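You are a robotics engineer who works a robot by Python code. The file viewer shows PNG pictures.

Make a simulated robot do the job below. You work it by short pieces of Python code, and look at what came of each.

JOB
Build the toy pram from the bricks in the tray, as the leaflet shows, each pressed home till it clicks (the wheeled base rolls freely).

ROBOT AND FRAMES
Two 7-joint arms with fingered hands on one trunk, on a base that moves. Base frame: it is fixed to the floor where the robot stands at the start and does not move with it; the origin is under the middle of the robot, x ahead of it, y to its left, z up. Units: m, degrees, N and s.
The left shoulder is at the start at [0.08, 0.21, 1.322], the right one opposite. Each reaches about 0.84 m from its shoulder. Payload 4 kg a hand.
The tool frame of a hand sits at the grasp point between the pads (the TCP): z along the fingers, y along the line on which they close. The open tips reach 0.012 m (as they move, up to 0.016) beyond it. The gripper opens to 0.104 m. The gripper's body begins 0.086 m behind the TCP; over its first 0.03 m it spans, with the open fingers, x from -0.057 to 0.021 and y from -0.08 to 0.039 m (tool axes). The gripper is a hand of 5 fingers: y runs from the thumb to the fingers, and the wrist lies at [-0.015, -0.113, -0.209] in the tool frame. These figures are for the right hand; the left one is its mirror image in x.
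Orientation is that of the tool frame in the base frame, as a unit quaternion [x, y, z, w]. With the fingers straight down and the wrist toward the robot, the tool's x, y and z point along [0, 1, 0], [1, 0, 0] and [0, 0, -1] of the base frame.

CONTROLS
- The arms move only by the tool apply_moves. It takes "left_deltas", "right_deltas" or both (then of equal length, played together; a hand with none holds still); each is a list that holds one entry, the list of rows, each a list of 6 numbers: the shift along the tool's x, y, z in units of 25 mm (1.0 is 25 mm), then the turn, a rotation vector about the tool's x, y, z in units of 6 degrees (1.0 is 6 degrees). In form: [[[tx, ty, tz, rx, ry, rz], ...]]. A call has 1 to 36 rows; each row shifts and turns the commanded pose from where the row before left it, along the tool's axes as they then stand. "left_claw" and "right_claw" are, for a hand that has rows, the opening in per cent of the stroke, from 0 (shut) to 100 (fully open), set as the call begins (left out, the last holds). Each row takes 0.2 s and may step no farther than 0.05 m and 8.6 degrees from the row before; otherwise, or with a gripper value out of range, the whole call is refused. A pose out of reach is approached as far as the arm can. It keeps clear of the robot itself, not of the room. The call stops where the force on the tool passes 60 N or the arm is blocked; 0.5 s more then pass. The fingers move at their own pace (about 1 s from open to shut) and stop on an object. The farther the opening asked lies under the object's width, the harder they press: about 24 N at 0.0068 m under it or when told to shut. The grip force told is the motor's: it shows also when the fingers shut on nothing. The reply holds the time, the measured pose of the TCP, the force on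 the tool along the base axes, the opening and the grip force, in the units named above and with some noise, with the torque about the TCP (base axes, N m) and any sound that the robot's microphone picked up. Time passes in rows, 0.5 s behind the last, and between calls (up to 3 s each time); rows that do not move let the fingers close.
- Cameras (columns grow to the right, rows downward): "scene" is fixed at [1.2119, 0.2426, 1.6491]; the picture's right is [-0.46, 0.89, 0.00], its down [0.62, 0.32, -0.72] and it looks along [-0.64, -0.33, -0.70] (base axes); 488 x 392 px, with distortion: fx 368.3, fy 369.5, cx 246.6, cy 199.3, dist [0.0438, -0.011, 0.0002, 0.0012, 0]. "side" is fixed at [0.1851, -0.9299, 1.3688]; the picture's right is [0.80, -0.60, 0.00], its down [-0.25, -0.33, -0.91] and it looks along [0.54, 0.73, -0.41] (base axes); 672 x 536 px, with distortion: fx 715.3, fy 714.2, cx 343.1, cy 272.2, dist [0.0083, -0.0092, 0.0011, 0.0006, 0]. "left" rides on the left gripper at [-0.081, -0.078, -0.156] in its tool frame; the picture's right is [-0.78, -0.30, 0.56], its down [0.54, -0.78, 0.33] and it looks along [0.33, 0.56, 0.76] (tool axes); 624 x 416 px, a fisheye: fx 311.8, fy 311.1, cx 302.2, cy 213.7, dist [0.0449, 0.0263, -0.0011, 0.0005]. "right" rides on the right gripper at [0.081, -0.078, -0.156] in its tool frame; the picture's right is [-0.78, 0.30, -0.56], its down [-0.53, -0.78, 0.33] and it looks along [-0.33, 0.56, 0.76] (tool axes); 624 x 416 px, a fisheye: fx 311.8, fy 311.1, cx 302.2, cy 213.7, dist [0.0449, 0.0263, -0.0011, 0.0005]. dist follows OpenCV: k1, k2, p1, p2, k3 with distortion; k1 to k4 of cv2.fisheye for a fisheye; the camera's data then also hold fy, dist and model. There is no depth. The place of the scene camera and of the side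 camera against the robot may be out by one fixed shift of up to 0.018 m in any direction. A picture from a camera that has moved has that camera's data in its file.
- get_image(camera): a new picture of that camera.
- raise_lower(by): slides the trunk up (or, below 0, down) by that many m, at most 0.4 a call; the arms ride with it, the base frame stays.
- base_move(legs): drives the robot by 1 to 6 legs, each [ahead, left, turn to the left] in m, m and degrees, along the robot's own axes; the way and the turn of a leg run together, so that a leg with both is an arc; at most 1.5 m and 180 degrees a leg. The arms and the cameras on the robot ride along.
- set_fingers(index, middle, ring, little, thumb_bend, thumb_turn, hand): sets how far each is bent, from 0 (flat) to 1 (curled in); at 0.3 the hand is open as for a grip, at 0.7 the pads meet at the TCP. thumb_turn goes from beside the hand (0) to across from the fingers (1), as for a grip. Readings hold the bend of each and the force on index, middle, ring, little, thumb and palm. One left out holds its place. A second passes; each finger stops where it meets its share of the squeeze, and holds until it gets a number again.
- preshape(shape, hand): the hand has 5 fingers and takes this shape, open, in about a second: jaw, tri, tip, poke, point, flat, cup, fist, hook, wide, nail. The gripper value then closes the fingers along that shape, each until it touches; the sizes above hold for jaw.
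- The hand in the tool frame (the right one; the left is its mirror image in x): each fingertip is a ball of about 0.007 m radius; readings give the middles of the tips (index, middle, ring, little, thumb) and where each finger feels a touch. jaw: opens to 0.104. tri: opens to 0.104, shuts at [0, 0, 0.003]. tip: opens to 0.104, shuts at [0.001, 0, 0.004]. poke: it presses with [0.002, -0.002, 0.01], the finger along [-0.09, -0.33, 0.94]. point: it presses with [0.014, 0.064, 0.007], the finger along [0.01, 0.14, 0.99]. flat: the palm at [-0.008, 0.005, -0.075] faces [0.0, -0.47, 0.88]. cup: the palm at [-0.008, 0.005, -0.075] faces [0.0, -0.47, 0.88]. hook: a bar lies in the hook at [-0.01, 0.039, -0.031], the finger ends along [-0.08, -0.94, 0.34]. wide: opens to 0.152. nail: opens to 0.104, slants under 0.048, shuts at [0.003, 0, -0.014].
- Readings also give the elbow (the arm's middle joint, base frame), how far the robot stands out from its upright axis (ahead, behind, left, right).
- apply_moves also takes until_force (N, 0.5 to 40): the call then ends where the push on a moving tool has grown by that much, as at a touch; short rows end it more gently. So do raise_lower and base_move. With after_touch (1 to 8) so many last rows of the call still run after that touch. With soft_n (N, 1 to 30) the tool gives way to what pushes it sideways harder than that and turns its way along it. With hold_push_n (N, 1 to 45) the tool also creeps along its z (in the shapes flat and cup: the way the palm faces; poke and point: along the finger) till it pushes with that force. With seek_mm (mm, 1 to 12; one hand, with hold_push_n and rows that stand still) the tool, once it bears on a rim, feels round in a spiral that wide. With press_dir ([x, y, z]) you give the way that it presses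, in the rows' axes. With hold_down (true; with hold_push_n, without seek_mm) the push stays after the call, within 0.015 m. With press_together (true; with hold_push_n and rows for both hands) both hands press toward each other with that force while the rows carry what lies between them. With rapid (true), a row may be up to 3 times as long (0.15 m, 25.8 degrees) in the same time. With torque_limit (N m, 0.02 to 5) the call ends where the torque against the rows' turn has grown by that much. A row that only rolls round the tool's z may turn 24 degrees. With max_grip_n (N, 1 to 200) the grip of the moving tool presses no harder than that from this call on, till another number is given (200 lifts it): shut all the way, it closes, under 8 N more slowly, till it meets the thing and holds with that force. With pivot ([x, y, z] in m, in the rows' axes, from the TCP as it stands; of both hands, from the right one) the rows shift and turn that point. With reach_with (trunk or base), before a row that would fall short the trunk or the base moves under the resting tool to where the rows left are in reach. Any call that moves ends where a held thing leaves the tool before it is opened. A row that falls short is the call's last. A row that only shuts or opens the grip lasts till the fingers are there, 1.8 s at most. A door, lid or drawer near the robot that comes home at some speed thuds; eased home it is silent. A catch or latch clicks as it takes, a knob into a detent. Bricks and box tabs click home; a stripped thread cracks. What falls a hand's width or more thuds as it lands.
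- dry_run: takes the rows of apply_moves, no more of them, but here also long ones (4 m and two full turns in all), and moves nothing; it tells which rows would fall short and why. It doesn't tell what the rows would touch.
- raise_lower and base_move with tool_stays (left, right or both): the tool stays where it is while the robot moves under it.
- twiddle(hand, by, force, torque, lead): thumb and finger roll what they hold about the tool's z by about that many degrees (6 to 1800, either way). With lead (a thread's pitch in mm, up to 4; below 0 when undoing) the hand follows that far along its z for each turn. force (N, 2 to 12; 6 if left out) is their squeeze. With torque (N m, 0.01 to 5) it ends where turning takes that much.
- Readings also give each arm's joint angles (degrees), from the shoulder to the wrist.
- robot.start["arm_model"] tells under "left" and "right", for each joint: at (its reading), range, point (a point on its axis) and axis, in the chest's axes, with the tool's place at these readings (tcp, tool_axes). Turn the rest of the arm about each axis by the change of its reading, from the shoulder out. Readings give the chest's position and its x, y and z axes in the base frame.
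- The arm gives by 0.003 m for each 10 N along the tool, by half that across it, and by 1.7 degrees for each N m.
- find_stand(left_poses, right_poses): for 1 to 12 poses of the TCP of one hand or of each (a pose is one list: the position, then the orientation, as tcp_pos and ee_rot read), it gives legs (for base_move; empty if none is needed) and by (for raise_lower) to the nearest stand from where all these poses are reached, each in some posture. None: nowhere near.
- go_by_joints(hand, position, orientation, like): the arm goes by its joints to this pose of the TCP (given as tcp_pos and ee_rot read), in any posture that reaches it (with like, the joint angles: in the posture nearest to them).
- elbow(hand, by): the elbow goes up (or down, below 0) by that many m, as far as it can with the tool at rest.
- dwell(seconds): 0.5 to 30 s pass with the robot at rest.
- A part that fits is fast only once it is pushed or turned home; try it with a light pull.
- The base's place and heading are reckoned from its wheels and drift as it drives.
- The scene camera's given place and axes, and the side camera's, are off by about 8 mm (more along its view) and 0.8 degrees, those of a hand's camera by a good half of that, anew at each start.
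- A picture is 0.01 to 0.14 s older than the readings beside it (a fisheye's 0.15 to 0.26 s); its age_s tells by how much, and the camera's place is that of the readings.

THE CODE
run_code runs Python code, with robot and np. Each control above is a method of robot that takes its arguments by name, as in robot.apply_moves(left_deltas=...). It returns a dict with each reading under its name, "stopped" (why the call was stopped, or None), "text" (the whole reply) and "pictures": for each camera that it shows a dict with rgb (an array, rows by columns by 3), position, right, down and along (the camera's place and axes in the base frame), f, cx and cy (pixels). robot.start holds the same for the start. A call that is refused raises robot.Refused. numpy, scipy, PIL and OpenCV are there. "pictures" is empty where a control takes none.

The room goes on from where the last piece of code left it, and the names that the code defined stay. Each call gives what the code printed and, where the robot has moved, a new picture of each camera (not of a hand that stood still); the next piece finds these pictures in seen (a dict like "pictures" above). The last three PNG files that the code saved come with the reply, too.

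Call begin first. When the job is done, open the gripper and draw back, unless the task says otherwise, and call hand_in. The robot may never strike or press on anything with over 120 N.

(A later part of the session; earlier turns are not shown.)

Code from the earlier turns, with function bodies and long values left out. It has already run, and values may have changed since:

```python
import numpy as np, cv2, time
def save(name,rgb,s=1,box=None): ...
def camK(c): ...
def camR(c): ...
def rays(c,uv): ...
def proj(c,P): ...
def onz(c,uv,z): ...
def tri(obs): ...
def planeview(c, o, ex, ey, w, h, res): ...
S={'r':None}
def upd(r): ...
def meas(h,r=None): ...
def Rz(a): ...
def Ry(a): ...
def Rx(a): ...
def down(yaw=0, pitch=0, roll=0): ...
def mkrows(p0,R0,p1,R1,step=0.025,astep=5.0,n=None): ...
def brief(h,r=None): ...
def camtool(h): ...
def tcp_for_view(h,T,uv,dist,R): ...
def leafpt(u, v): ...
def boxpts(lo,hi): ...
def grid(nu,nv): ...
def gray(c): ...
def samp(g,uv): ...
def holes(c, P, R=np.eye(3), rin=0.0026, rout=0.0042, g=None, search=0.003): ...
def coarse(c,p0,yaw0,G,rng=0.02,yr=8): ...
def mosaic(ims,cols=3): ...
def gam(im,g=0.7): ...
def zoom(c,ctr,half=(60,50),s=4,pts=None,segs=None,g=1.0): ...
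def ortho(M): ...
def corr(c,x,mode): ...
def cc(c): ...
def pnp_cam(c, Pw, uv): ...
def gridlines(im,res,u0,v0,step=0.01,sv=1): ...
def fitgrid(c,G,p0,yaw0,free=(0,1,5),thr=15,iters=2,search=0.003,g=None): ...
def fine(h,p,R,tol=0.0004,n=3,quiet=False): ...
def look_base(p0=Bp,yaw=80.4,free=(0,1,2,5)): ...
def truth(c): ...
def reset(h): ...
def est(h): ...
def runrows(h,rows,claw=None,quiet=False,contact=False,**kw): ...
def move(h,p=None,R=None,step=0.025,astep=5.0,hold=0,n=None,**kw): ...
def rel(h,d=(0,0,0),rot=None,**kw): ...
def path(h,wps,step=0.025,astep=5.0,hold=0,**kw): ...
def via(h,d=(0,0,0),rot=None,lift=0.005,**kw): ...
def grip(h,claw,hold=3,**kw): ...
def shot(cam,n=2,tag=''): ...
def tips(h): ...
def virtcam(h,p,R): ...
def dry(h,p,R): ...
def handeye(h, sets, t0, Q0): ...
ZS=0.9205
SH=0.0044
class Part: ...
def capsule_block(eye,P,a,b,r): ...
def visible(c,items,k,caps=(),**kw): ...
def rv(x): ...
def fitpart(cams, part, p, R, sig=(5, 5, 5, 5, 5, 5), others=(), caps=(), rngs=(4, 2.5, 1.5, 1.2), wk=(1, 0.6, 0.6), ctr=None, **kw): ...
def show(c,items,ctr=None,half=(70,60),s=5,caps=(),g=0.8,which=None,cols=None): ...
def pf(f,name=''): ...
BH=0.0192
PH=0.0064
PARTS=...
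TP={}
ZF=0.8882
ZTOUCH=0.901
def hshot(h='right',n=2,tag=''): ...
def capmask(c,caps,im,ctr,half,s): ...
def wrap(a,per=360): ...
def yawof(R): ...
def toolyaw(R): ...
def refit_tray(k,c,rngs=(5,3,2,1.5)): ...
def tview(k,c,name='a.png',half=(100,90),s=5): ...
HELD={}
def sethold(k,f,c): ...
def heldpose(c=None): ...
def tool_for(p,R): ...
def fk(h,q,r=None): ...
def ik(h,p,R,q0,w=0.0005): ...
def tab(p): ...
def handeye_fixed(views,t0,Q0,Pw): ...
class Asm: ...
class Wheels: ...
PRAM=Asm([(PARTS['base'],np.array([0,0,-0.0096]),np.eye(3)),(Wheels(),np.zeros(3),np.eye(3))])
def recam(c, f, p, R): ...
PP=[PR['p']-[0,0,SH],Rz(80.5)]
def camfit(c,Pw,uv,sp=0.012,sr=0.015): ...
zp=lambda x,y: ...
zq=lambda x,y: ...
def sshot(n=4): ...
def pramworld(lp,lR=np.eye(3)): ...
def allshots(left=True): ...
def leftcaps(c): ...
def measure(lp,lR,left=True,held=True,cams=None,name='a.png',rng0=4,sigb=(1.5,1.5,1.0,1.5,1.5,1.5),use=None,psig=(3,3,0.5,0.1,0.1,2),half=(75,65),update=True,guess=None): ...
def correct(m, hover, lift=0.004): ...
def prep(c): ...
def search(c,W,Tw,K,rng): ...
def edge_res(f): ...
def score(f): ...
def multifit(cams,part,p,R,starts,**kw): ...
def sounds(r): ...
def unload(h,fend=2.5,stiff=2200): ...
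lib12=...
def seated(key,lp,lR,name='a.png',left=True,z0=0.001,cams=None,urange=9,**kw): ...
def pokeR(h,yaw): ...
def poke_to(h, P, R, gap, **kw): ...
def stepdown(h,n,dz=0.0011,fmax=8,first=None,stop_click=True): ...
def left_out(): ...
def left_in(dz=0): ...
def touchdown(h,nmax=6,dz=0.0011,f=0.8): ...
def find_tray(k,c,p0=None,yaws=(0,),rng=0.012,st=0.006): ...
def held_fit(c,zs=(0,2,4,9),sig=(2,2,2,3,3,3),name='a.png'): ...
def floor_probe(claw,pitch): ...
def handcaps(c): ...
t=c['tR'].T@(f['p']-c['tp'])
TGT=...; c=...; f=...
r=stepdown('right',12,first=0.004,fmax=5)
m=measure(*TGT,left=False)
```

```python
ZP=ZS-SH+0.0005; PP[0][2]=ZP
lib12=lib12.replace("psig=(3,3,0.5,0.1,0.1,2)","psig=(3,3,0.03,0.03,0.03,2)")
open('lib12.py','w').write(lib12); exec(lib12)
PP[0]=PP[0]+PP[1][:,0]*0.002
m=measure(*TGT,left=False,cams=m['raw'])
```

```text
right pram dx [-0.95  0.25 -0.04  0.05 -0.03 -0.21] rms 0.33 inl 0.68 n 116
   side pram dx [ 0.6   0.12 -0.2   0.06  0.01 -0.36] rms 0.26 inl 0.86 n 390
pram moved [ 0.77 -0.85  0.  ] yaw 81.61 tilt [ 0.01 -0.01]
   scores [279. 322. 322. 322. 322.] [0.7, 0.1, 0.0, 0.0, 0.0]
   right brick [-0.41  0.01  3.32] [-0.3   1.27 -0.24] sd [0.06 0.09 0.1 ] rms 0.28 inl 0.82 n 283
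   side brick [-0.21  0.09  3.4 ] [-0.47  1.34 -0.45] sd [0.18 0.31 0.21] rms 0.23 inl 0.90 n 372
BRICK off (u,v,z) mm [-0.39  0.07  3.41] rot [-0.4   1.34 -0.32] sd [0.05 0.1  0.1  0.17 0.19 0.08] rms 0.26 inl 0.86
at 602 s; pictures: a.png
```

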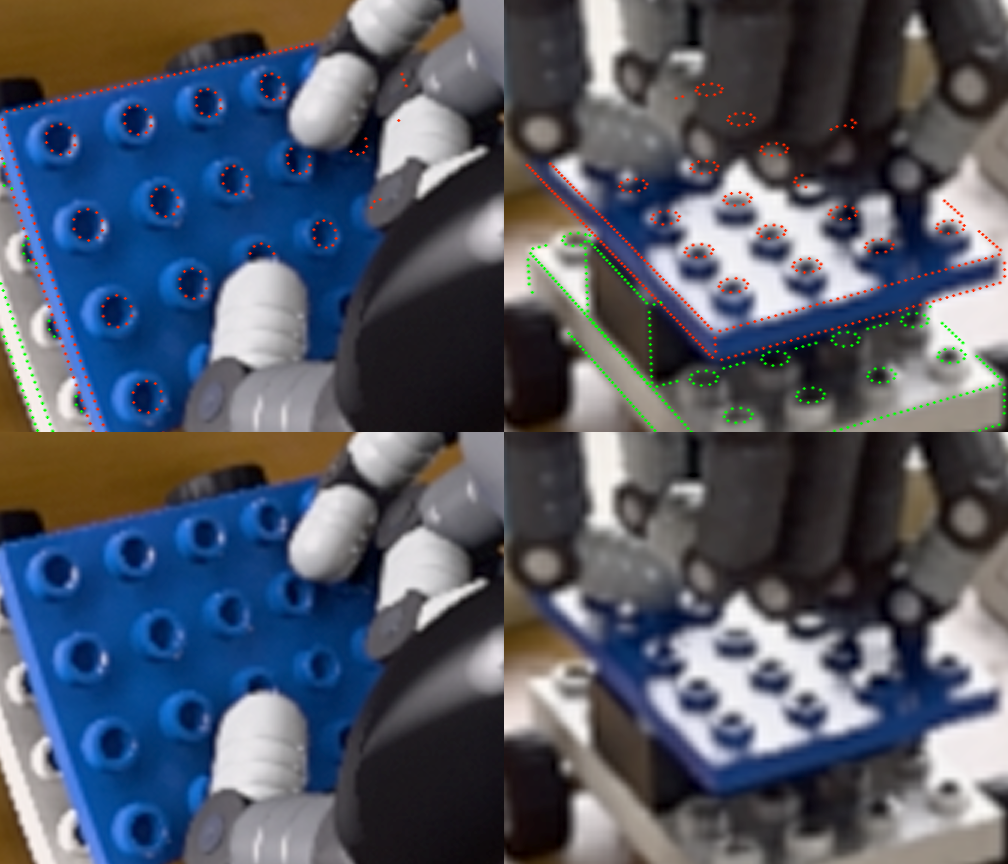

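```python
r=stepdown('right',14,dz=0.0014,fmax=26)
print(r.get('right_touch'),r['right_fingertips'])
m=measure(*TGT,left=False)
```

```text
down 1.4 p [0.6199, -0.2715, 0.941] F [-1.52 -0.22  8.69] ff [9.1, 0.1, 11.5] tip [  1.9  20.2 -13.4] []
down 2.8 p [0.6199, -0.2716, 0.9409] F [-2.03  0.51 10.8 ] ff [9.5, 0.0, 12.1] tip [  1.9  20.2 -13.4] []
down 4.2 p [0.6199, -0.2718, 0.9408] F [-2.78  0.36 13.25] ff [10.5, 0.1, 14.0] tip [  1.9  20.2 -13.4] []
down 5.6 p [0.6206, -0.2718, 0.9416] F [-3.05  0.84 14.48] ff [12.2, 0.0, 16.4] tip [  1.9  20.2 -13.4] []
down 7.0 p [0.6205, -0.272, 0.9412] F [-3.68  0.67 16.69] ff [15.2, 0.1, 21.4] tip [  1.9  20.2 -13.4] []
down 8.4 p [0.6229, -0.273, 0.9386] F [-2.57 -0.07 17.98] ff [16.4, 0.0, 20.3] tip [  1.9  20.2 -13.4] []
down 9.8 p [0.6218, -0.2724, 0.9376] F [-4.41  0.61 17.58] ff [16.2, 0.0, 20.9] tip [  1.9  20.2 -13.4] []
down 11.2 p [0.6218, -0.2726, 0.9374] F [-4.57  0.67 19.01] ff [17.0, 0.0, 22.5] tip [  1.9  20.2 -13.4] []
down 12.6 p [0.6218, -0.2723, 0.9373] F [-3.38  0.41 22.92] ff [18.0, 0.1, 27.7] tip [  1.9  20.2 -13.4] []
down 14.0 p [0.6218, -0.2726, 0.9372] F [-4.18  0.75 25.43] ff [18.9, 0.0, 30.5] tip [  1.9  20.2 -13.4] []
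down 15.4 p [0.6218, -0.2721, 0.9371] F [-4.09  0.88 27.18] ff [19.2, 0.0, 33.7] tip [  1.9  20.2 -13.4] []
[[0.0004, 0.0218, -0.0084], None, None, None, [0.0017, -0.0251, -0.0083]] [[0.0019, 0.0202, -0.0134], [-0.0085, -0.0029, -0.0574], [-0.0259, -0.0055, -0.0638], [-0.0371, -0.0067, -0.0684], [0.002, -0.0218, -0.0144]]
   right pram dx [0.16 0.11 0.03 0.06 0.01 0.16] rms 0.29 inl 0.68 n 109
   side pram dx [ 0.23  0.13 -0.37 -0.01  0.   -0.05] rms 0.26 inl 0.84 n 357
pram moved [-0.65 -0.81 -0.03] yaw 80.94 tilt [-0.   -0.01]
   scores [210. 292. 293. 293. 293.] [3.3, 0.1, 0.1, 0.0, 0.0]
   right brick [-0.66 -0.31  0.24] [-0.19  2.19  0.05] sd [0.06 0.09 0.1 ] rms 0.30 inl 0.77 n 279
   side brick [-0.39 -0.11  0.33] [-0.34  2.21 -0.28] sd [0.18 0.32 0.22] rms 0.24 inl 0.88 n 371
BRICK off (u,v,z) mm [-0.62 -0.22  0.33] rot [-0.3   2.24 -0.11] sd [0.05 0.1  0.1  0.17 0.2  0.09] rms 0.28 inl 0.82
at 611 s; pictures: scene, right, side, a.png
```

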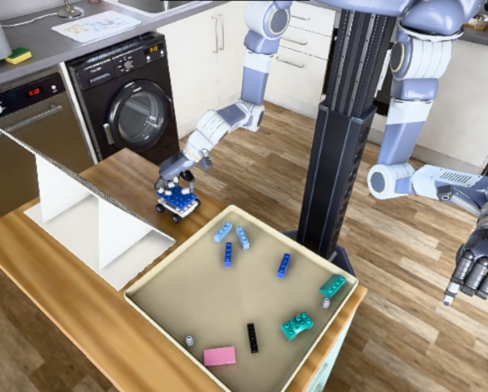

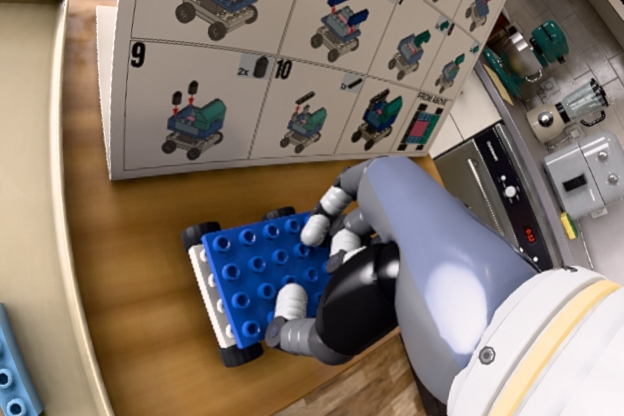

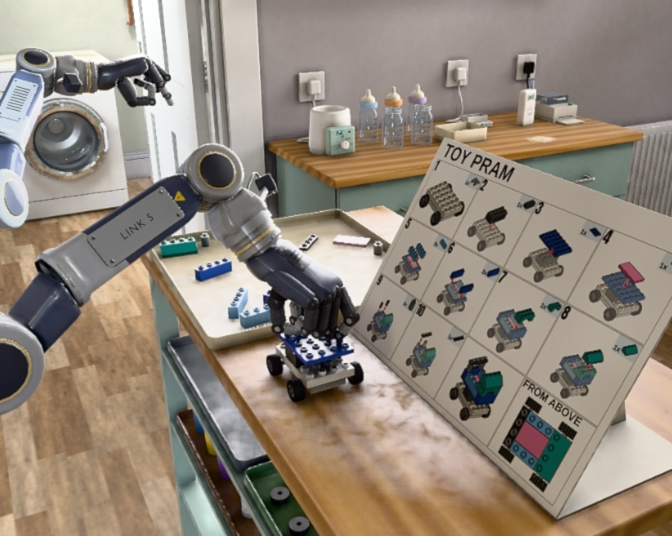

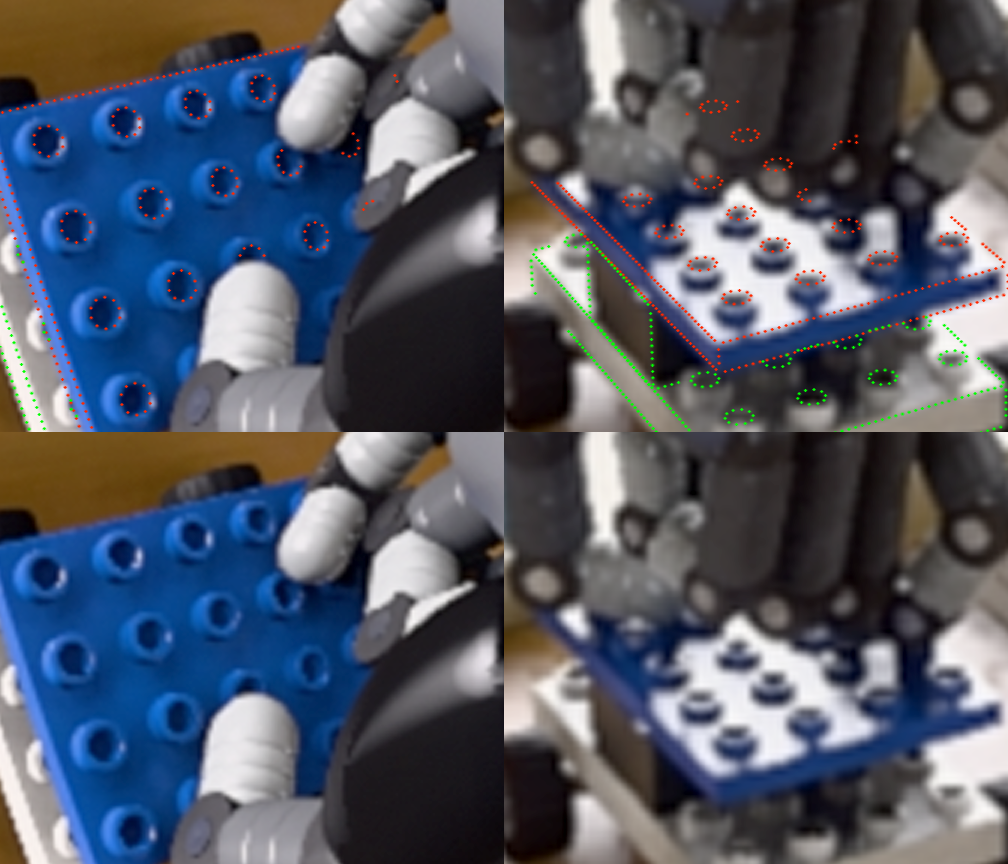

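```python
reset('right')
for k in range(3):
    r=rel('right',rot=-1.0*PP[1][:,1],hold=2,contact=True); print(r['right_mean force'],sounds(r))
    if any('click' in s for s in sounds(r)): break
m=measure(*TGT,left=False)
```

```text
r p=[ 0.6211 -0.2726  0.9372] yaw=-53.7 z=[ 0.025  0.014 -1.   ] F=[-4.8, 0.5, 26.3] M=[0.22, 0.06, 0.02] w=0.0277 g=4.8 ff=[19.2, 0.0, 0.0, 0.1, 33.4, 0.0] | right joints allow a turn about the tool's z of: [50.0, -240.0]
[-4.29, 0.51, 27.08] []
r p=[ 0.6212 -0.2724  0.9369] yaw=-53.6 z=[ 0.029  0.033 -0.999] F=[-4.9, 0.0, 27.2] M=[0.17, 0.04, 0.04] w=0.0276 g=5.3 ff=[20.0, 0.1, 0.0, 0.1, 32.9, 0.0] | right joints allow a turn about the tool's z of: [50.0, -240.0] / heard: click
[-3.45, 0.32, 26.72] ['heard: click']
   right pram dx [-0.07  0.03 -0.14  0.07 -0.01  0.05] rms 0.30 inl 0.73 n 109
   side pram dx [ 0.31  0.25 -0.18  0.02  0.02 -0.15] rms 0.26 inl 0.84 n 353
pram moved [-0.18  0.36  0.  ] yaw 81.17 tilt [ 0.   -0.01]
   scores [289. 289. 290. 290. 284.] [0.1, 0.1, 0.0, 0.0, 0.0]
   right brick [-0.46 -0.2  -0.09] [-0.09  0.36 -0.05] sd [0.06 0.08 0.1 ] rms 0.29 inl 0.77 n 279
   side brick [-0.23 -0.04 -0.02] [-0.23  0.43 -0.27] sd [0.18 0.31 0.22] rms 0.23 inl 0.89 n 367
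BRICK off (u,v,z) mm [-0.44 -0.12 -0.01] rot [-0.19  0.44 -0.17] sd [0.05 0.09 0.1  0.17 0.2  0.09] rms 0.27 inl 0.83
at 613 s; pictures: scene, side, a.png
```

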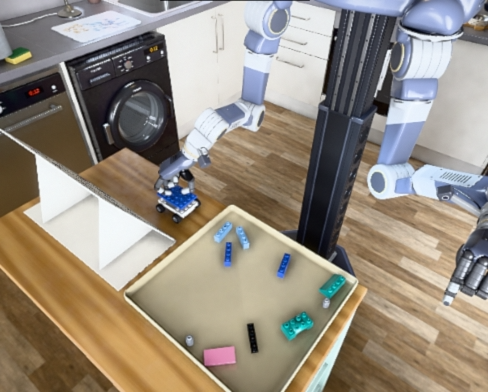

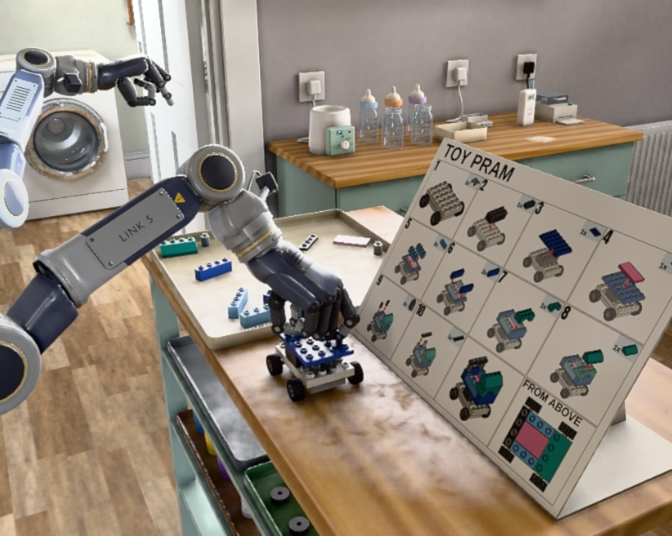

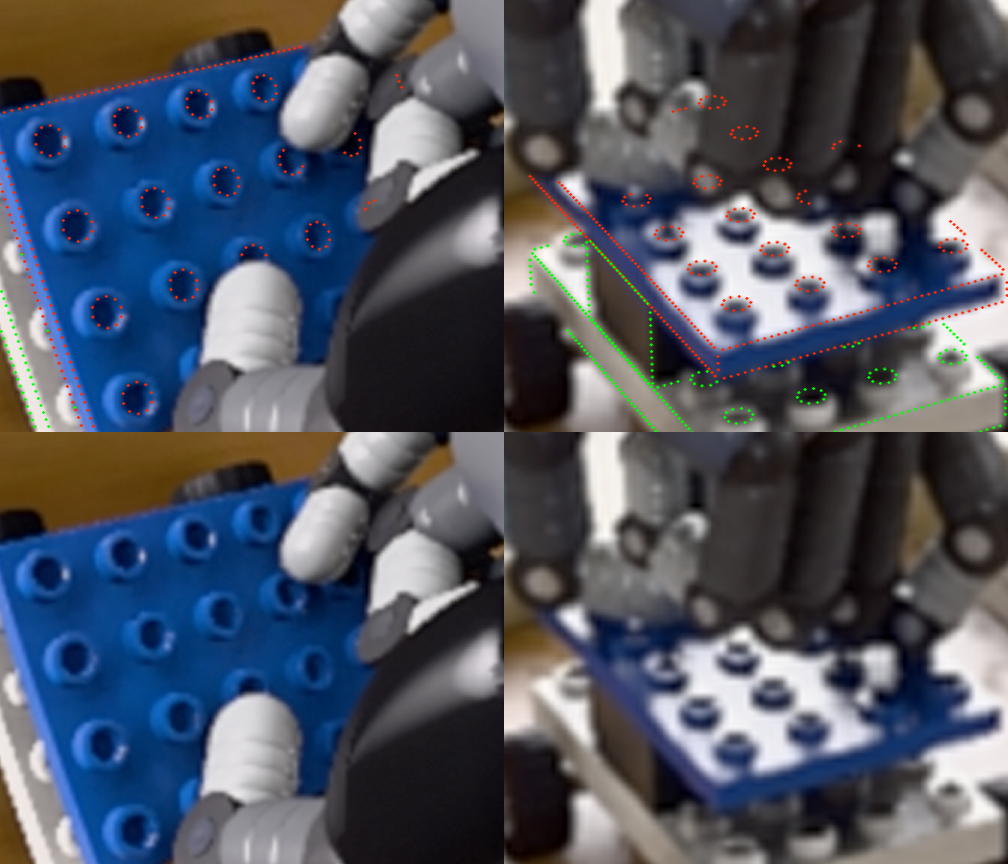

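```python
unload('right',fend=1.5)
grip('right',30,max_grip_n=200)
rel('right',(0,0,0.03),step=0.006)
m=seated('plate',*TGT,left=False,z0=0,urange=6)
PRAM.items.append((PARTS['plate'],TGT[0].copy(),TGT[1].copy()))
```

```text
unload F 26.94 up 10.0 []
  unload F 8.73 up 3.0 []
  unload F 3.17 up 1.1 []
  F 0.77
r p=[ 0.6217 -0.272   0.9377] yaw=-53.7 z=[ 0.014  0.034 -0.999] F=[-1.4, -0.8, 2.4] M=[-0.02, -0.04, -0.04] w=0.0307 g=0.1 ff=[1.7, 0.0, 0.0, 0.0, 0.4, 0.0] | right joints allow a turn about the tool's z of: [40.0, -240.0]
r p=[ 0.6229 -0.2717  0.9664] yaw=-53.7 z=[ 0.014  0.034 -0.999] F=[-0.8, -0.4, 0.4] M=[0.04, 0.04, 0.02] w=0.0306 g=0.1 ff=[0.0, 0.0, 0.1, 0.0, 0.0, 0.1] | right joints allow a turn about the tool's z of: [30.0, -250.0]
   right pram dx [ 0.22  0.09 -0.26  0.06 -0.    0.11] rms 0.29 inl 0.79 n 100
   side pram dx [ 0.13  0.07 -0.38 -0.02 -0.02  0.04] rms 0.27 inl 0.84 n 359
pram moved [-1.1  -0.48 -0.03] yaw 80.46 tilt [-0.01 -0.01]
   scores [437. 437. 437. 437. 290.] [0.0, 0.0, 0.0, 0.0, 2.5]
   right brick [-0.24 -0.42 -0.36] [-0.1   0.19  0.31] sd [0.05 0.08 0.09] rms 0.30 inl 0.82 n 347
   side brick [ 0.26 -0.08 -0.18] [-0.24  0.24  0.02] sd [0.16 0.25 0.16] rms 0.23 inl 0.93 n 517
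BRICK off (u,v,z) mm [-0.13 -0.29 -0.18] rot [-0.24  0.31  0.12] sd [0.05 0.06 0.07 0.12 0.16 0.08] rms 0.28 inl 0.83
at 621 s; pictures: scene, right, side, a.png
```

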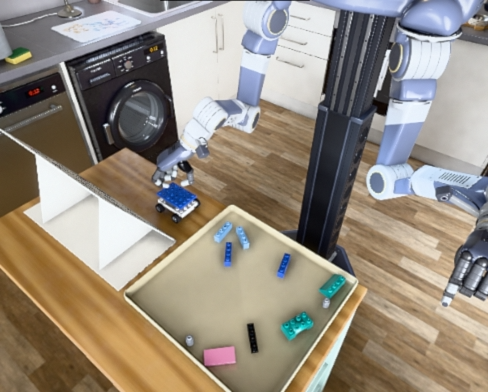

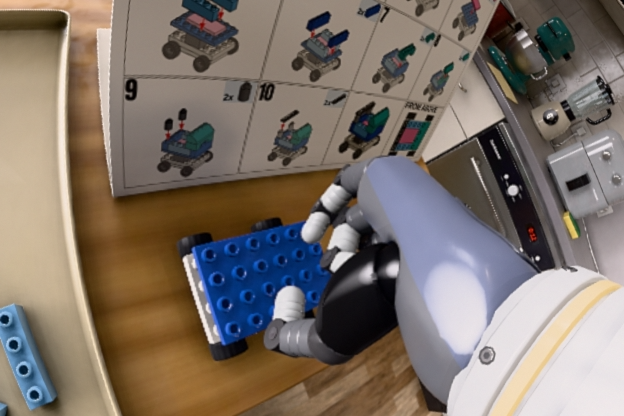

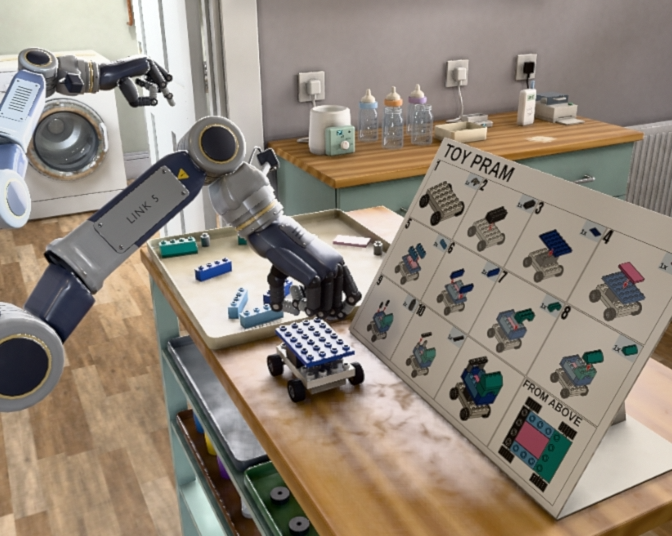

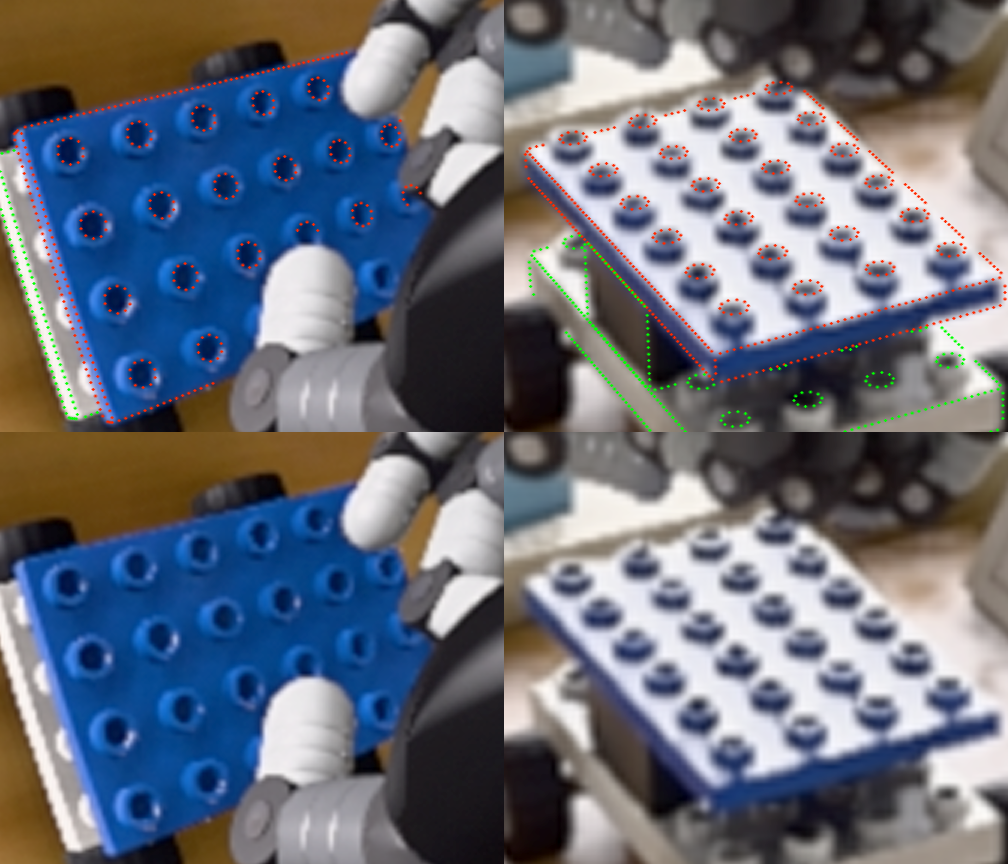

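```python
rel('right',(0,0,0.03),quiet=True)
upd(robot.preshape(shape='poke',hand='right'))
f=TP['pink']; Rp=pokeR('right',10); P=np.r_[f['p'][:2],ZF+PH]
move('right',[0.72,-0.12,1.0],down(-10),quiet=True)
print(dry('right',P+[0,0,0.008],Rp))
poke_to('right',P+[-0.02,-0.01,0],Rp,0.045); via('right',quiet=True)
c=hshot(); f=find_tray('pink',c,rng=0); tview('pink',c); print(S['r']['right_joint angles'],S['r']['trunk travel left (down, up)'])
```

```text
right hand would fall short: row 7 (row 7: joint 4 at its end (1 is at the shoulder); short by 0.042 m and 4.0 degrees; the last pose is in reach with the trunk moved by -0.1 m; with reach_with the robot looks for a place from which the rows are in reach)
r p=[0.9194 0.05   0.9472] yaw=9.0 z=[ 0.307  0.141 -0.941] F=[0.3, -1.1, 0.2] M=[0.02, 0.0, 0.02] w=0.0001 g=0.0 ff=[0.0, 0.0, 0.0, 0.0, 0.1, 0.1] | right joints allow a turn about the tool's z of: [0.0, 0.0]
pink p [0.941  0.0618 0.8882] yaw -54.50 tilt [ 0. -0.] sd [0.27 0.09 0.33 0.   0.   0.21] rms 0.24 inl 0.94 n 180
[-26.3, 64.2, -37.2, 11.2, 9.4, -18.8, 35.3] [-0.697, 0.143]
at 631 s; pictures: scene, right, side, a.png
```

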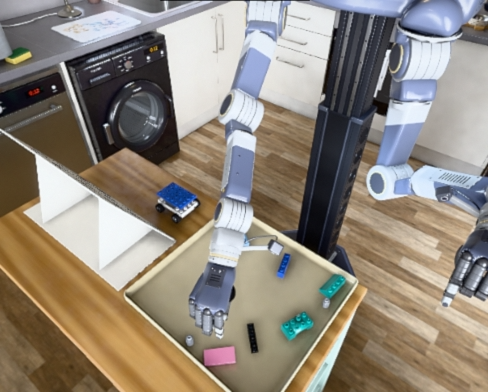

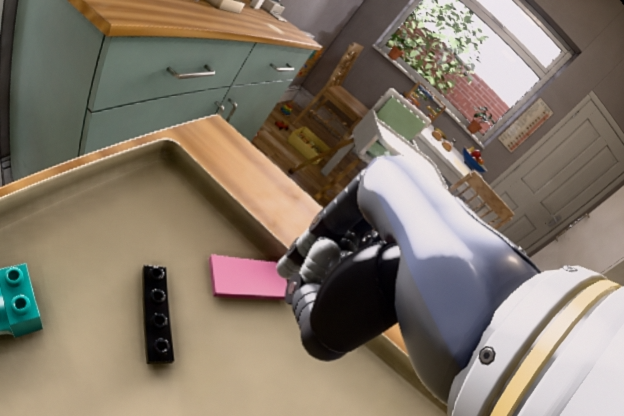

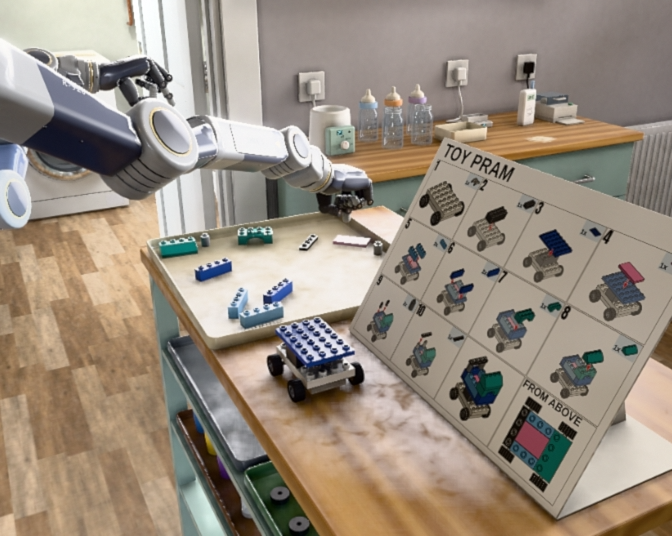

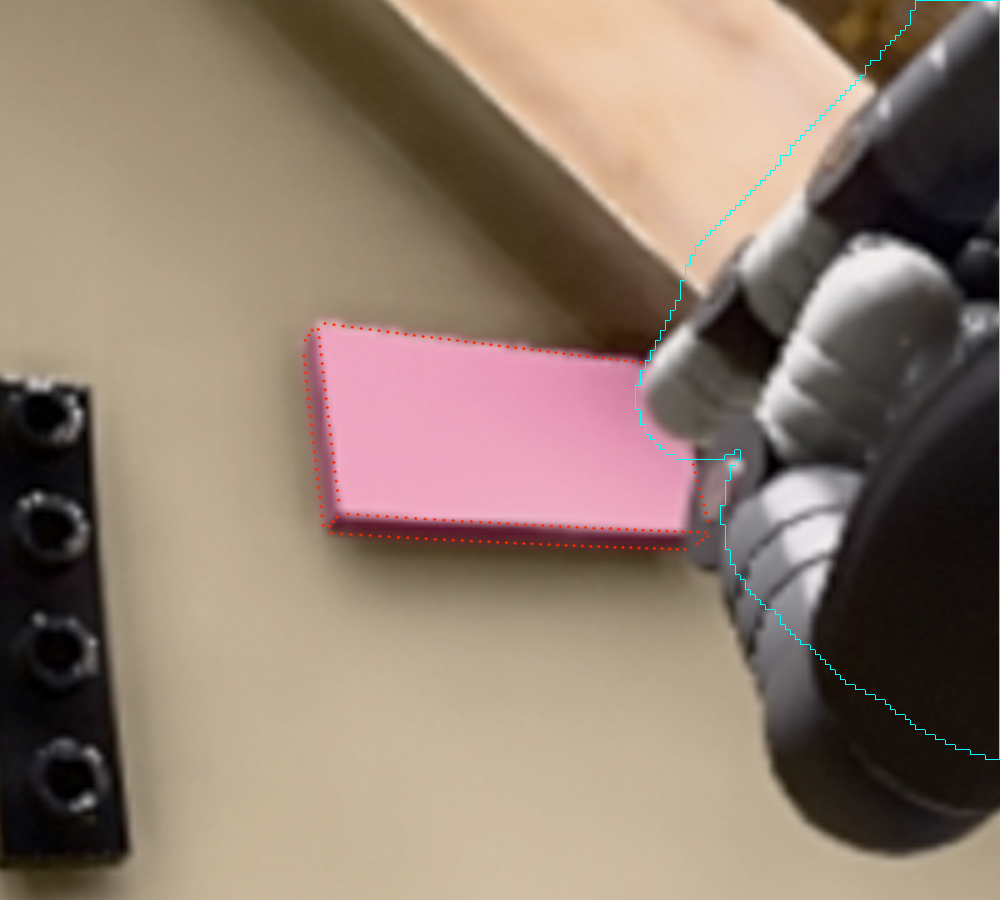

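```python
rel('right',(-0.02,-0.005,0.02),quiet=True)
r=upd(robot.raise_lower(by=-0.14,tool_stays='right')); reset('right'); reset('left'); brief('right'); print(r['trunk travel left (down, up)'],r['right_elbow'],r['left_elbow'],r['right_joint angles'])
f=TP['pink']; P=np.r_[f['p'][:2],ZF+PH]
print(dry('right',P+[0,0,0.006],Rp))
poke_to('right',P,Rp,0.02,step=0.01); poke_to('right',P,Rp,0.004,step=0.005,until_force=2)
r=rel('right',n=1,hold=6,hold_push_n=2.5); print(r.get('right_touch'))
r=rel('right',np.r_[np.array([0.845,-0.005])-f['p'][:2],0],step=0.006,hold_push_n=2.5,hold=1)
rel('right',(0,0,0.05),step=0.008)
upd(robot.preshape(shape='nail',hand='right'))
move('right',[0.845,-0.005,0.94],down(30),claw=44); via('right',quiet=True)
c=hshot(); f=find_tray('pink',c,[0.845,-0.005],yaws=(-8,0,8),rng=0.006); tview('pink',c)
```

```text
r p=[0.8985 0.0448 0.9683] yaw=8.9 z=[ 0.307  0.141 -0.941] F=[-0.4, 0.2, 0.1] M=[-0.01, -0.02, -0.05] w=0.0001 g=0.0 ff=[0.0, 0.1, 0.0, 0.1, 0.0, 0.0]
[-0.557, 0.283] [0.4951, -0.1883, 1.0435] [0.3806, 0.251, 0.8951] [-15.5, 65.3, -39.3, 47.0, 14.4, -50.5, 31.7]
every row is in reach
r p=[0.9409 0.0603 0.9219] yaw=8.9 z=[ 0.31   0.146 -0.939] F=[-0.5, -0.1, 0.5] M=[0.04, -0.05, 0.04] w=0.0001 g=0.1 ff=[0.0, 0.0, 0.0, 0.0, 0.1, 0.0] | right joints allow a turn about the tool's z of: [20.0, -10.0]
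r p=[0.9402 0.0589 0.9056] yaw=8.9 z=[ 0.312  0.147 -0.939] F=[-0.6, 0.6, 0.3] M=[0.0, -0.01, -0.01] w=0.0001 g=0.0 ff=[0.0, 0.1, 0.0, 0.0, 0.0, 0.0] | right joints allow a turn about the tool's z of: [20.0, 0.0]
r p=[0.9406 0.0588 0.904 ] yaw=8.9 z=[ 0.316  0.146 -0.938] F=[-0.4, -0.9, 3.2] M=[0.01, -0.02, 0.03] w=0.0001 g=0.2 ff=[3.1, 0.1, 0.0, 0.1, 0.1, 0.0] | right joints allow a turn about the tool's z of: [20.0, 0.0]
[[0.0018, 0.0019, 0.0098], None, None, None, None]
r p=[ 0.8461 -0.0071  0.8977] yaw=8.9 z=[ 0.316  0.146 -0.938] F=[-0.4, 0.6, 1.4] M=[0.01, 0.04, 0.01] w=0.0001 g=0.1 ff=[1.5, 0.0, 0.0, 0.0, 0.0, 0.0] | right joints allow a turn about the tool's z of: [90.0, -90.0]
r p=[ 0.8452 -0.0074  0.9477] yaw=8.9 z=[ 0.312  0.147 -0.939] F=[0.1, 0.6, 0.6] M=[-0.01, 0.01, 0.01] w=0.0001 g=0.0 ff=[0.0, 0.0, 0.1, 0.0, 0.1, 0.0] | right joints allow a turn about the tool's z of: [100.0, -90.0]
r p=[ 0.8458 -0.0066  0.9384] yaw=30.4 z=[-0.004  0.005 -1.   ] F=[-0.2, -0.5, -0.2] M=[-0.03, -0.03, 0.02] w=0.0458 g=0.1 ff=[0.0, 0.0, 0.1, 0.1, 0.1, 0.1] | right joints allow a turn about the tool's z of: [80.0, -40.0]
<string>:116: RuntimeWarning: invalid value encountered in scalar divide
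pink p [ 0.8463 -0.0071  0.8882] yaw -47.56 tilt [ 0. -0.] sd [1.41 0.87 0.4  0.   0.   4.8 ] rms 0.11 inl 1.00 n 163
at 651 s; pictures: scene, right, left, side, a.png
```

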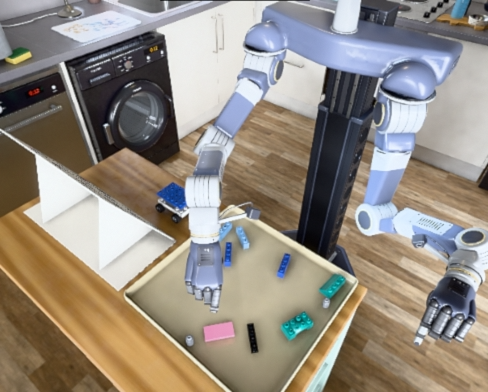

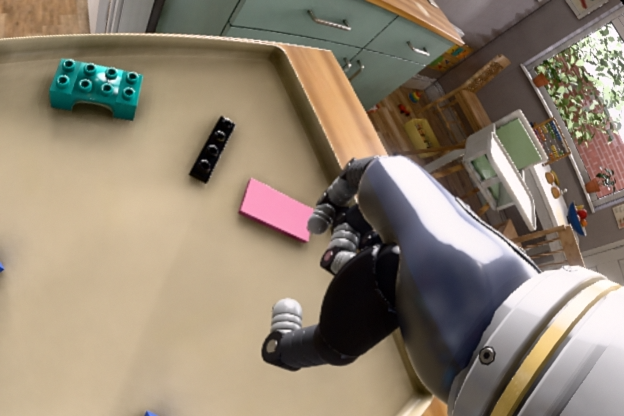

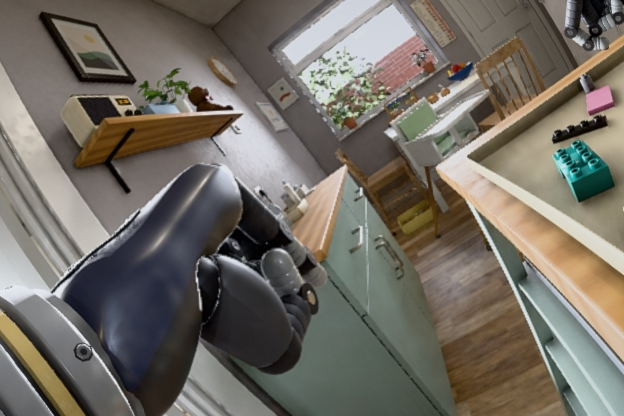

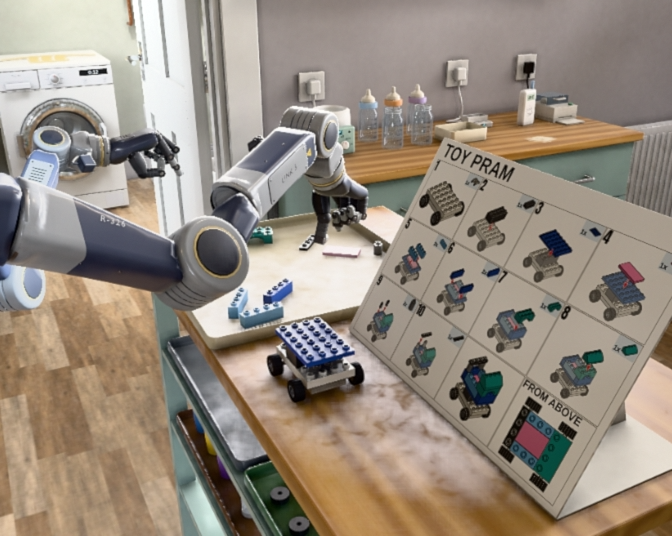

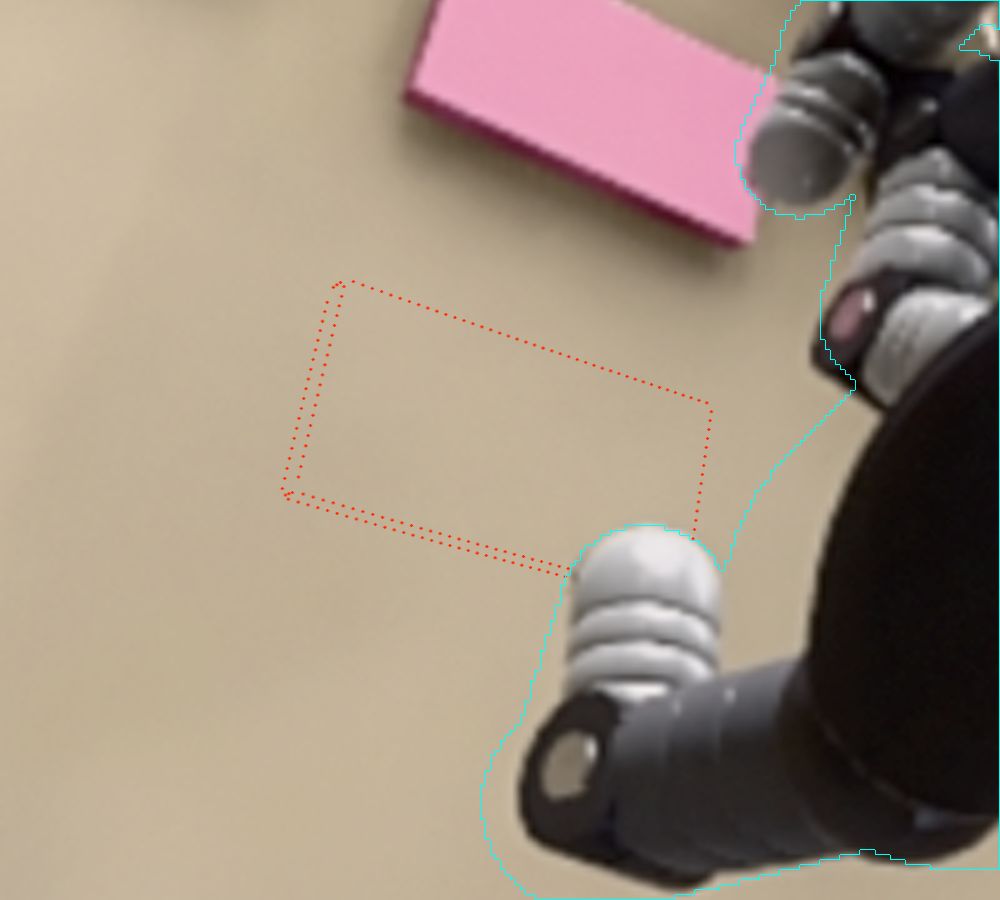

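```python
p0=onz(c,[(281,211)],ZF+PH)[0]; print(p0)
TP['pink']['R']=Rz(-55); f=find_tray('pink',c,p0[:2],yaws=(-6,0,6),rng=0.006)
upd(robot.preshape(shape='tip',hand='right'))
R=down(f['yaw']+90)
move('right',np.r_[f['p'][:2],0.94],R,claw=44,step=0.015); via('right',quiet=True)
c=hshot(); f=refit_tray('pink',c); tview('pink',c,'b.png'); R=down(f['yaw']+90)
move('right',np.r_[f['p'][:2],ZTOUCH+0.0003],R,step=0.006,until_force=3,hold=1)
r=grip('right',22,max_grip_n=2); print(r.get('right_touch'))
move('right',np.r_[0.83,-0.015,est('right')[0][2]],down(15),step=0.006,astep=2,hold=1)
grip('right',46,max_grip_n=200); rel('right',(0,0,0.04),step=0.008)
upd(robot.preshape(shape='nail',hand='right')); grip('right',42); via('right',quiet=True)
TP['pink']['R']=Rz(-75)
c=hshot(); f=find_tray('pink',c,[0.83,-0.015],yaws=(0,6),rng=0.006); tview('pink',c)
```

```text
[0.8958 0.031  0.8946]
pink p [0.8952 0.0327 0.8884] yaw -50.49 tilt [0. 0.] sd [0.24 0.09 0.34 0.   0.   0.2 ] rms 0.20 inl 0.95 n 177
  off by [-4.  -3.8 -1.3] [-0.2 -0.1 -1. ]
r p=[0.8912 0.0289 0.9387] yaw=38.6 z=[ 0.001 -0.003 -1.   ] F=[0.3, 0.2, 0.3] M=[0.01, 0.01, -0.01] w=0.0463 g=0.2 ff=[0.1, 0.0, 0.0, 0.0, 0.1, 0.0] | right hand out of reach, approached as far as the arm can: row 5 (row 5: joint 4 at its end (1 is at the shoulder); short by 0.007 m and 1.0 degrees) / right joints allow a turn about the tool's z of: [50.0, 0.0]
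pink p [0.8947 0.033  0.8881] yaw -50.41 tilt [ 0. -0.] sd [0.16 0.07 0.29 0.   0.   0.19] rms 0.15 inl 0.98 n 169
  off by [-3.3 -3.2 27.2] [ 0.1 -0.  -0.7]
r p=[0.8914 0.0298 0.9285] yaw=38.9 z=[ 0.001  0.002 -1.   ] F=[0.0, 0.6, 0.0] M=[-0.01, 0.01, -0.05] w=0.045 g=0.0 ff=[0.0, 0.1, 0.1, 0.0, 0.0, 0.0] | right hand out of reach, approached as far as the arm can: row 3 (row 3: joint 4 at its end (1 is at the shoulder); short by 0.006 m and 0.0 degrees) / right joints allow a turn about the tool's z of: [50.0, 0.0]
r p=[0.8914 0.0297 0.9285] yaw=38.9 z=[ 0.001  0.002 -1.   ] F=[1.0, 0.7, 0.4] M=[0.0, 0.01, 0.01] w=0.0226 g=0.0 ff=[0.0, 0.0, 0.0, 0.0, 0.1, 0.0] | right joints allow a turn about the tool's z of: [50.0, 0.0]
None
r p=[ 0.8275 -0.0145  0.9291] yaw=15.1 z=[ 0.008 -0.003 -1.   ] F=[0.1, 0.0, 0.5] M=[-0.01, -0.04, -0.03] w=0.0226 g=0.1 ff=[0.0, 0.1, 0.0, 0.0, 0.0, 0.0] | right joints allow a turn about the tool's z of: [70.0, -60.0]
r p=[ 0.8271 -0.0146  0.9293] yaw=15.1 z=[ 0.006 -0.005 -1.   ] F=[0.2, -0.6, 0.5] M=[-0.02, -0.04, -0.01] w=0.0459 g=0.0 ff=[0.0, 0.1, 0.0, 0.1, 0.0, 0.0] | right joints allow a turn about the tool's z of: [70.0, -60.0]
r p=[ 0.8263 -0.015   0.9683] yaw=15.1 z=[ 0.006 -0.005 -1.   ] F=[0.0, -0.7, -0.5] M=[0.04, -0.01, 0.01] w=0.046 g=0.2 ff=[0.0, 0.1, 0.1, 0.0, 0.0, 0.0] | right joints allow a turn about the tool's z of: [70.0, -60.0]
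r p=[ 0.8265 -0.0151  0.968 ] yaw=15.1 z=[ 0.006 -0.005 -1.   ] F=[-0.6, 0.5, -0.5] M=[-0.02, -0.03, 0.0] w=0.0438 g=0.0 ff=[0.1, 0.0, 0.0, 0.0, 0.0, 0.0] | right joints allow a turn about the tool's z of: [70.0, -60.0]
pink p [ 0.8364 -0.0103  0.8882] yaw -74.75 tilt [0. 0.] sd [5.  5.  0.4 0.  0.  5. ] rms nan inl nan n 189
at 670 s; pictures: scene, right, side, b.png, a.png
```

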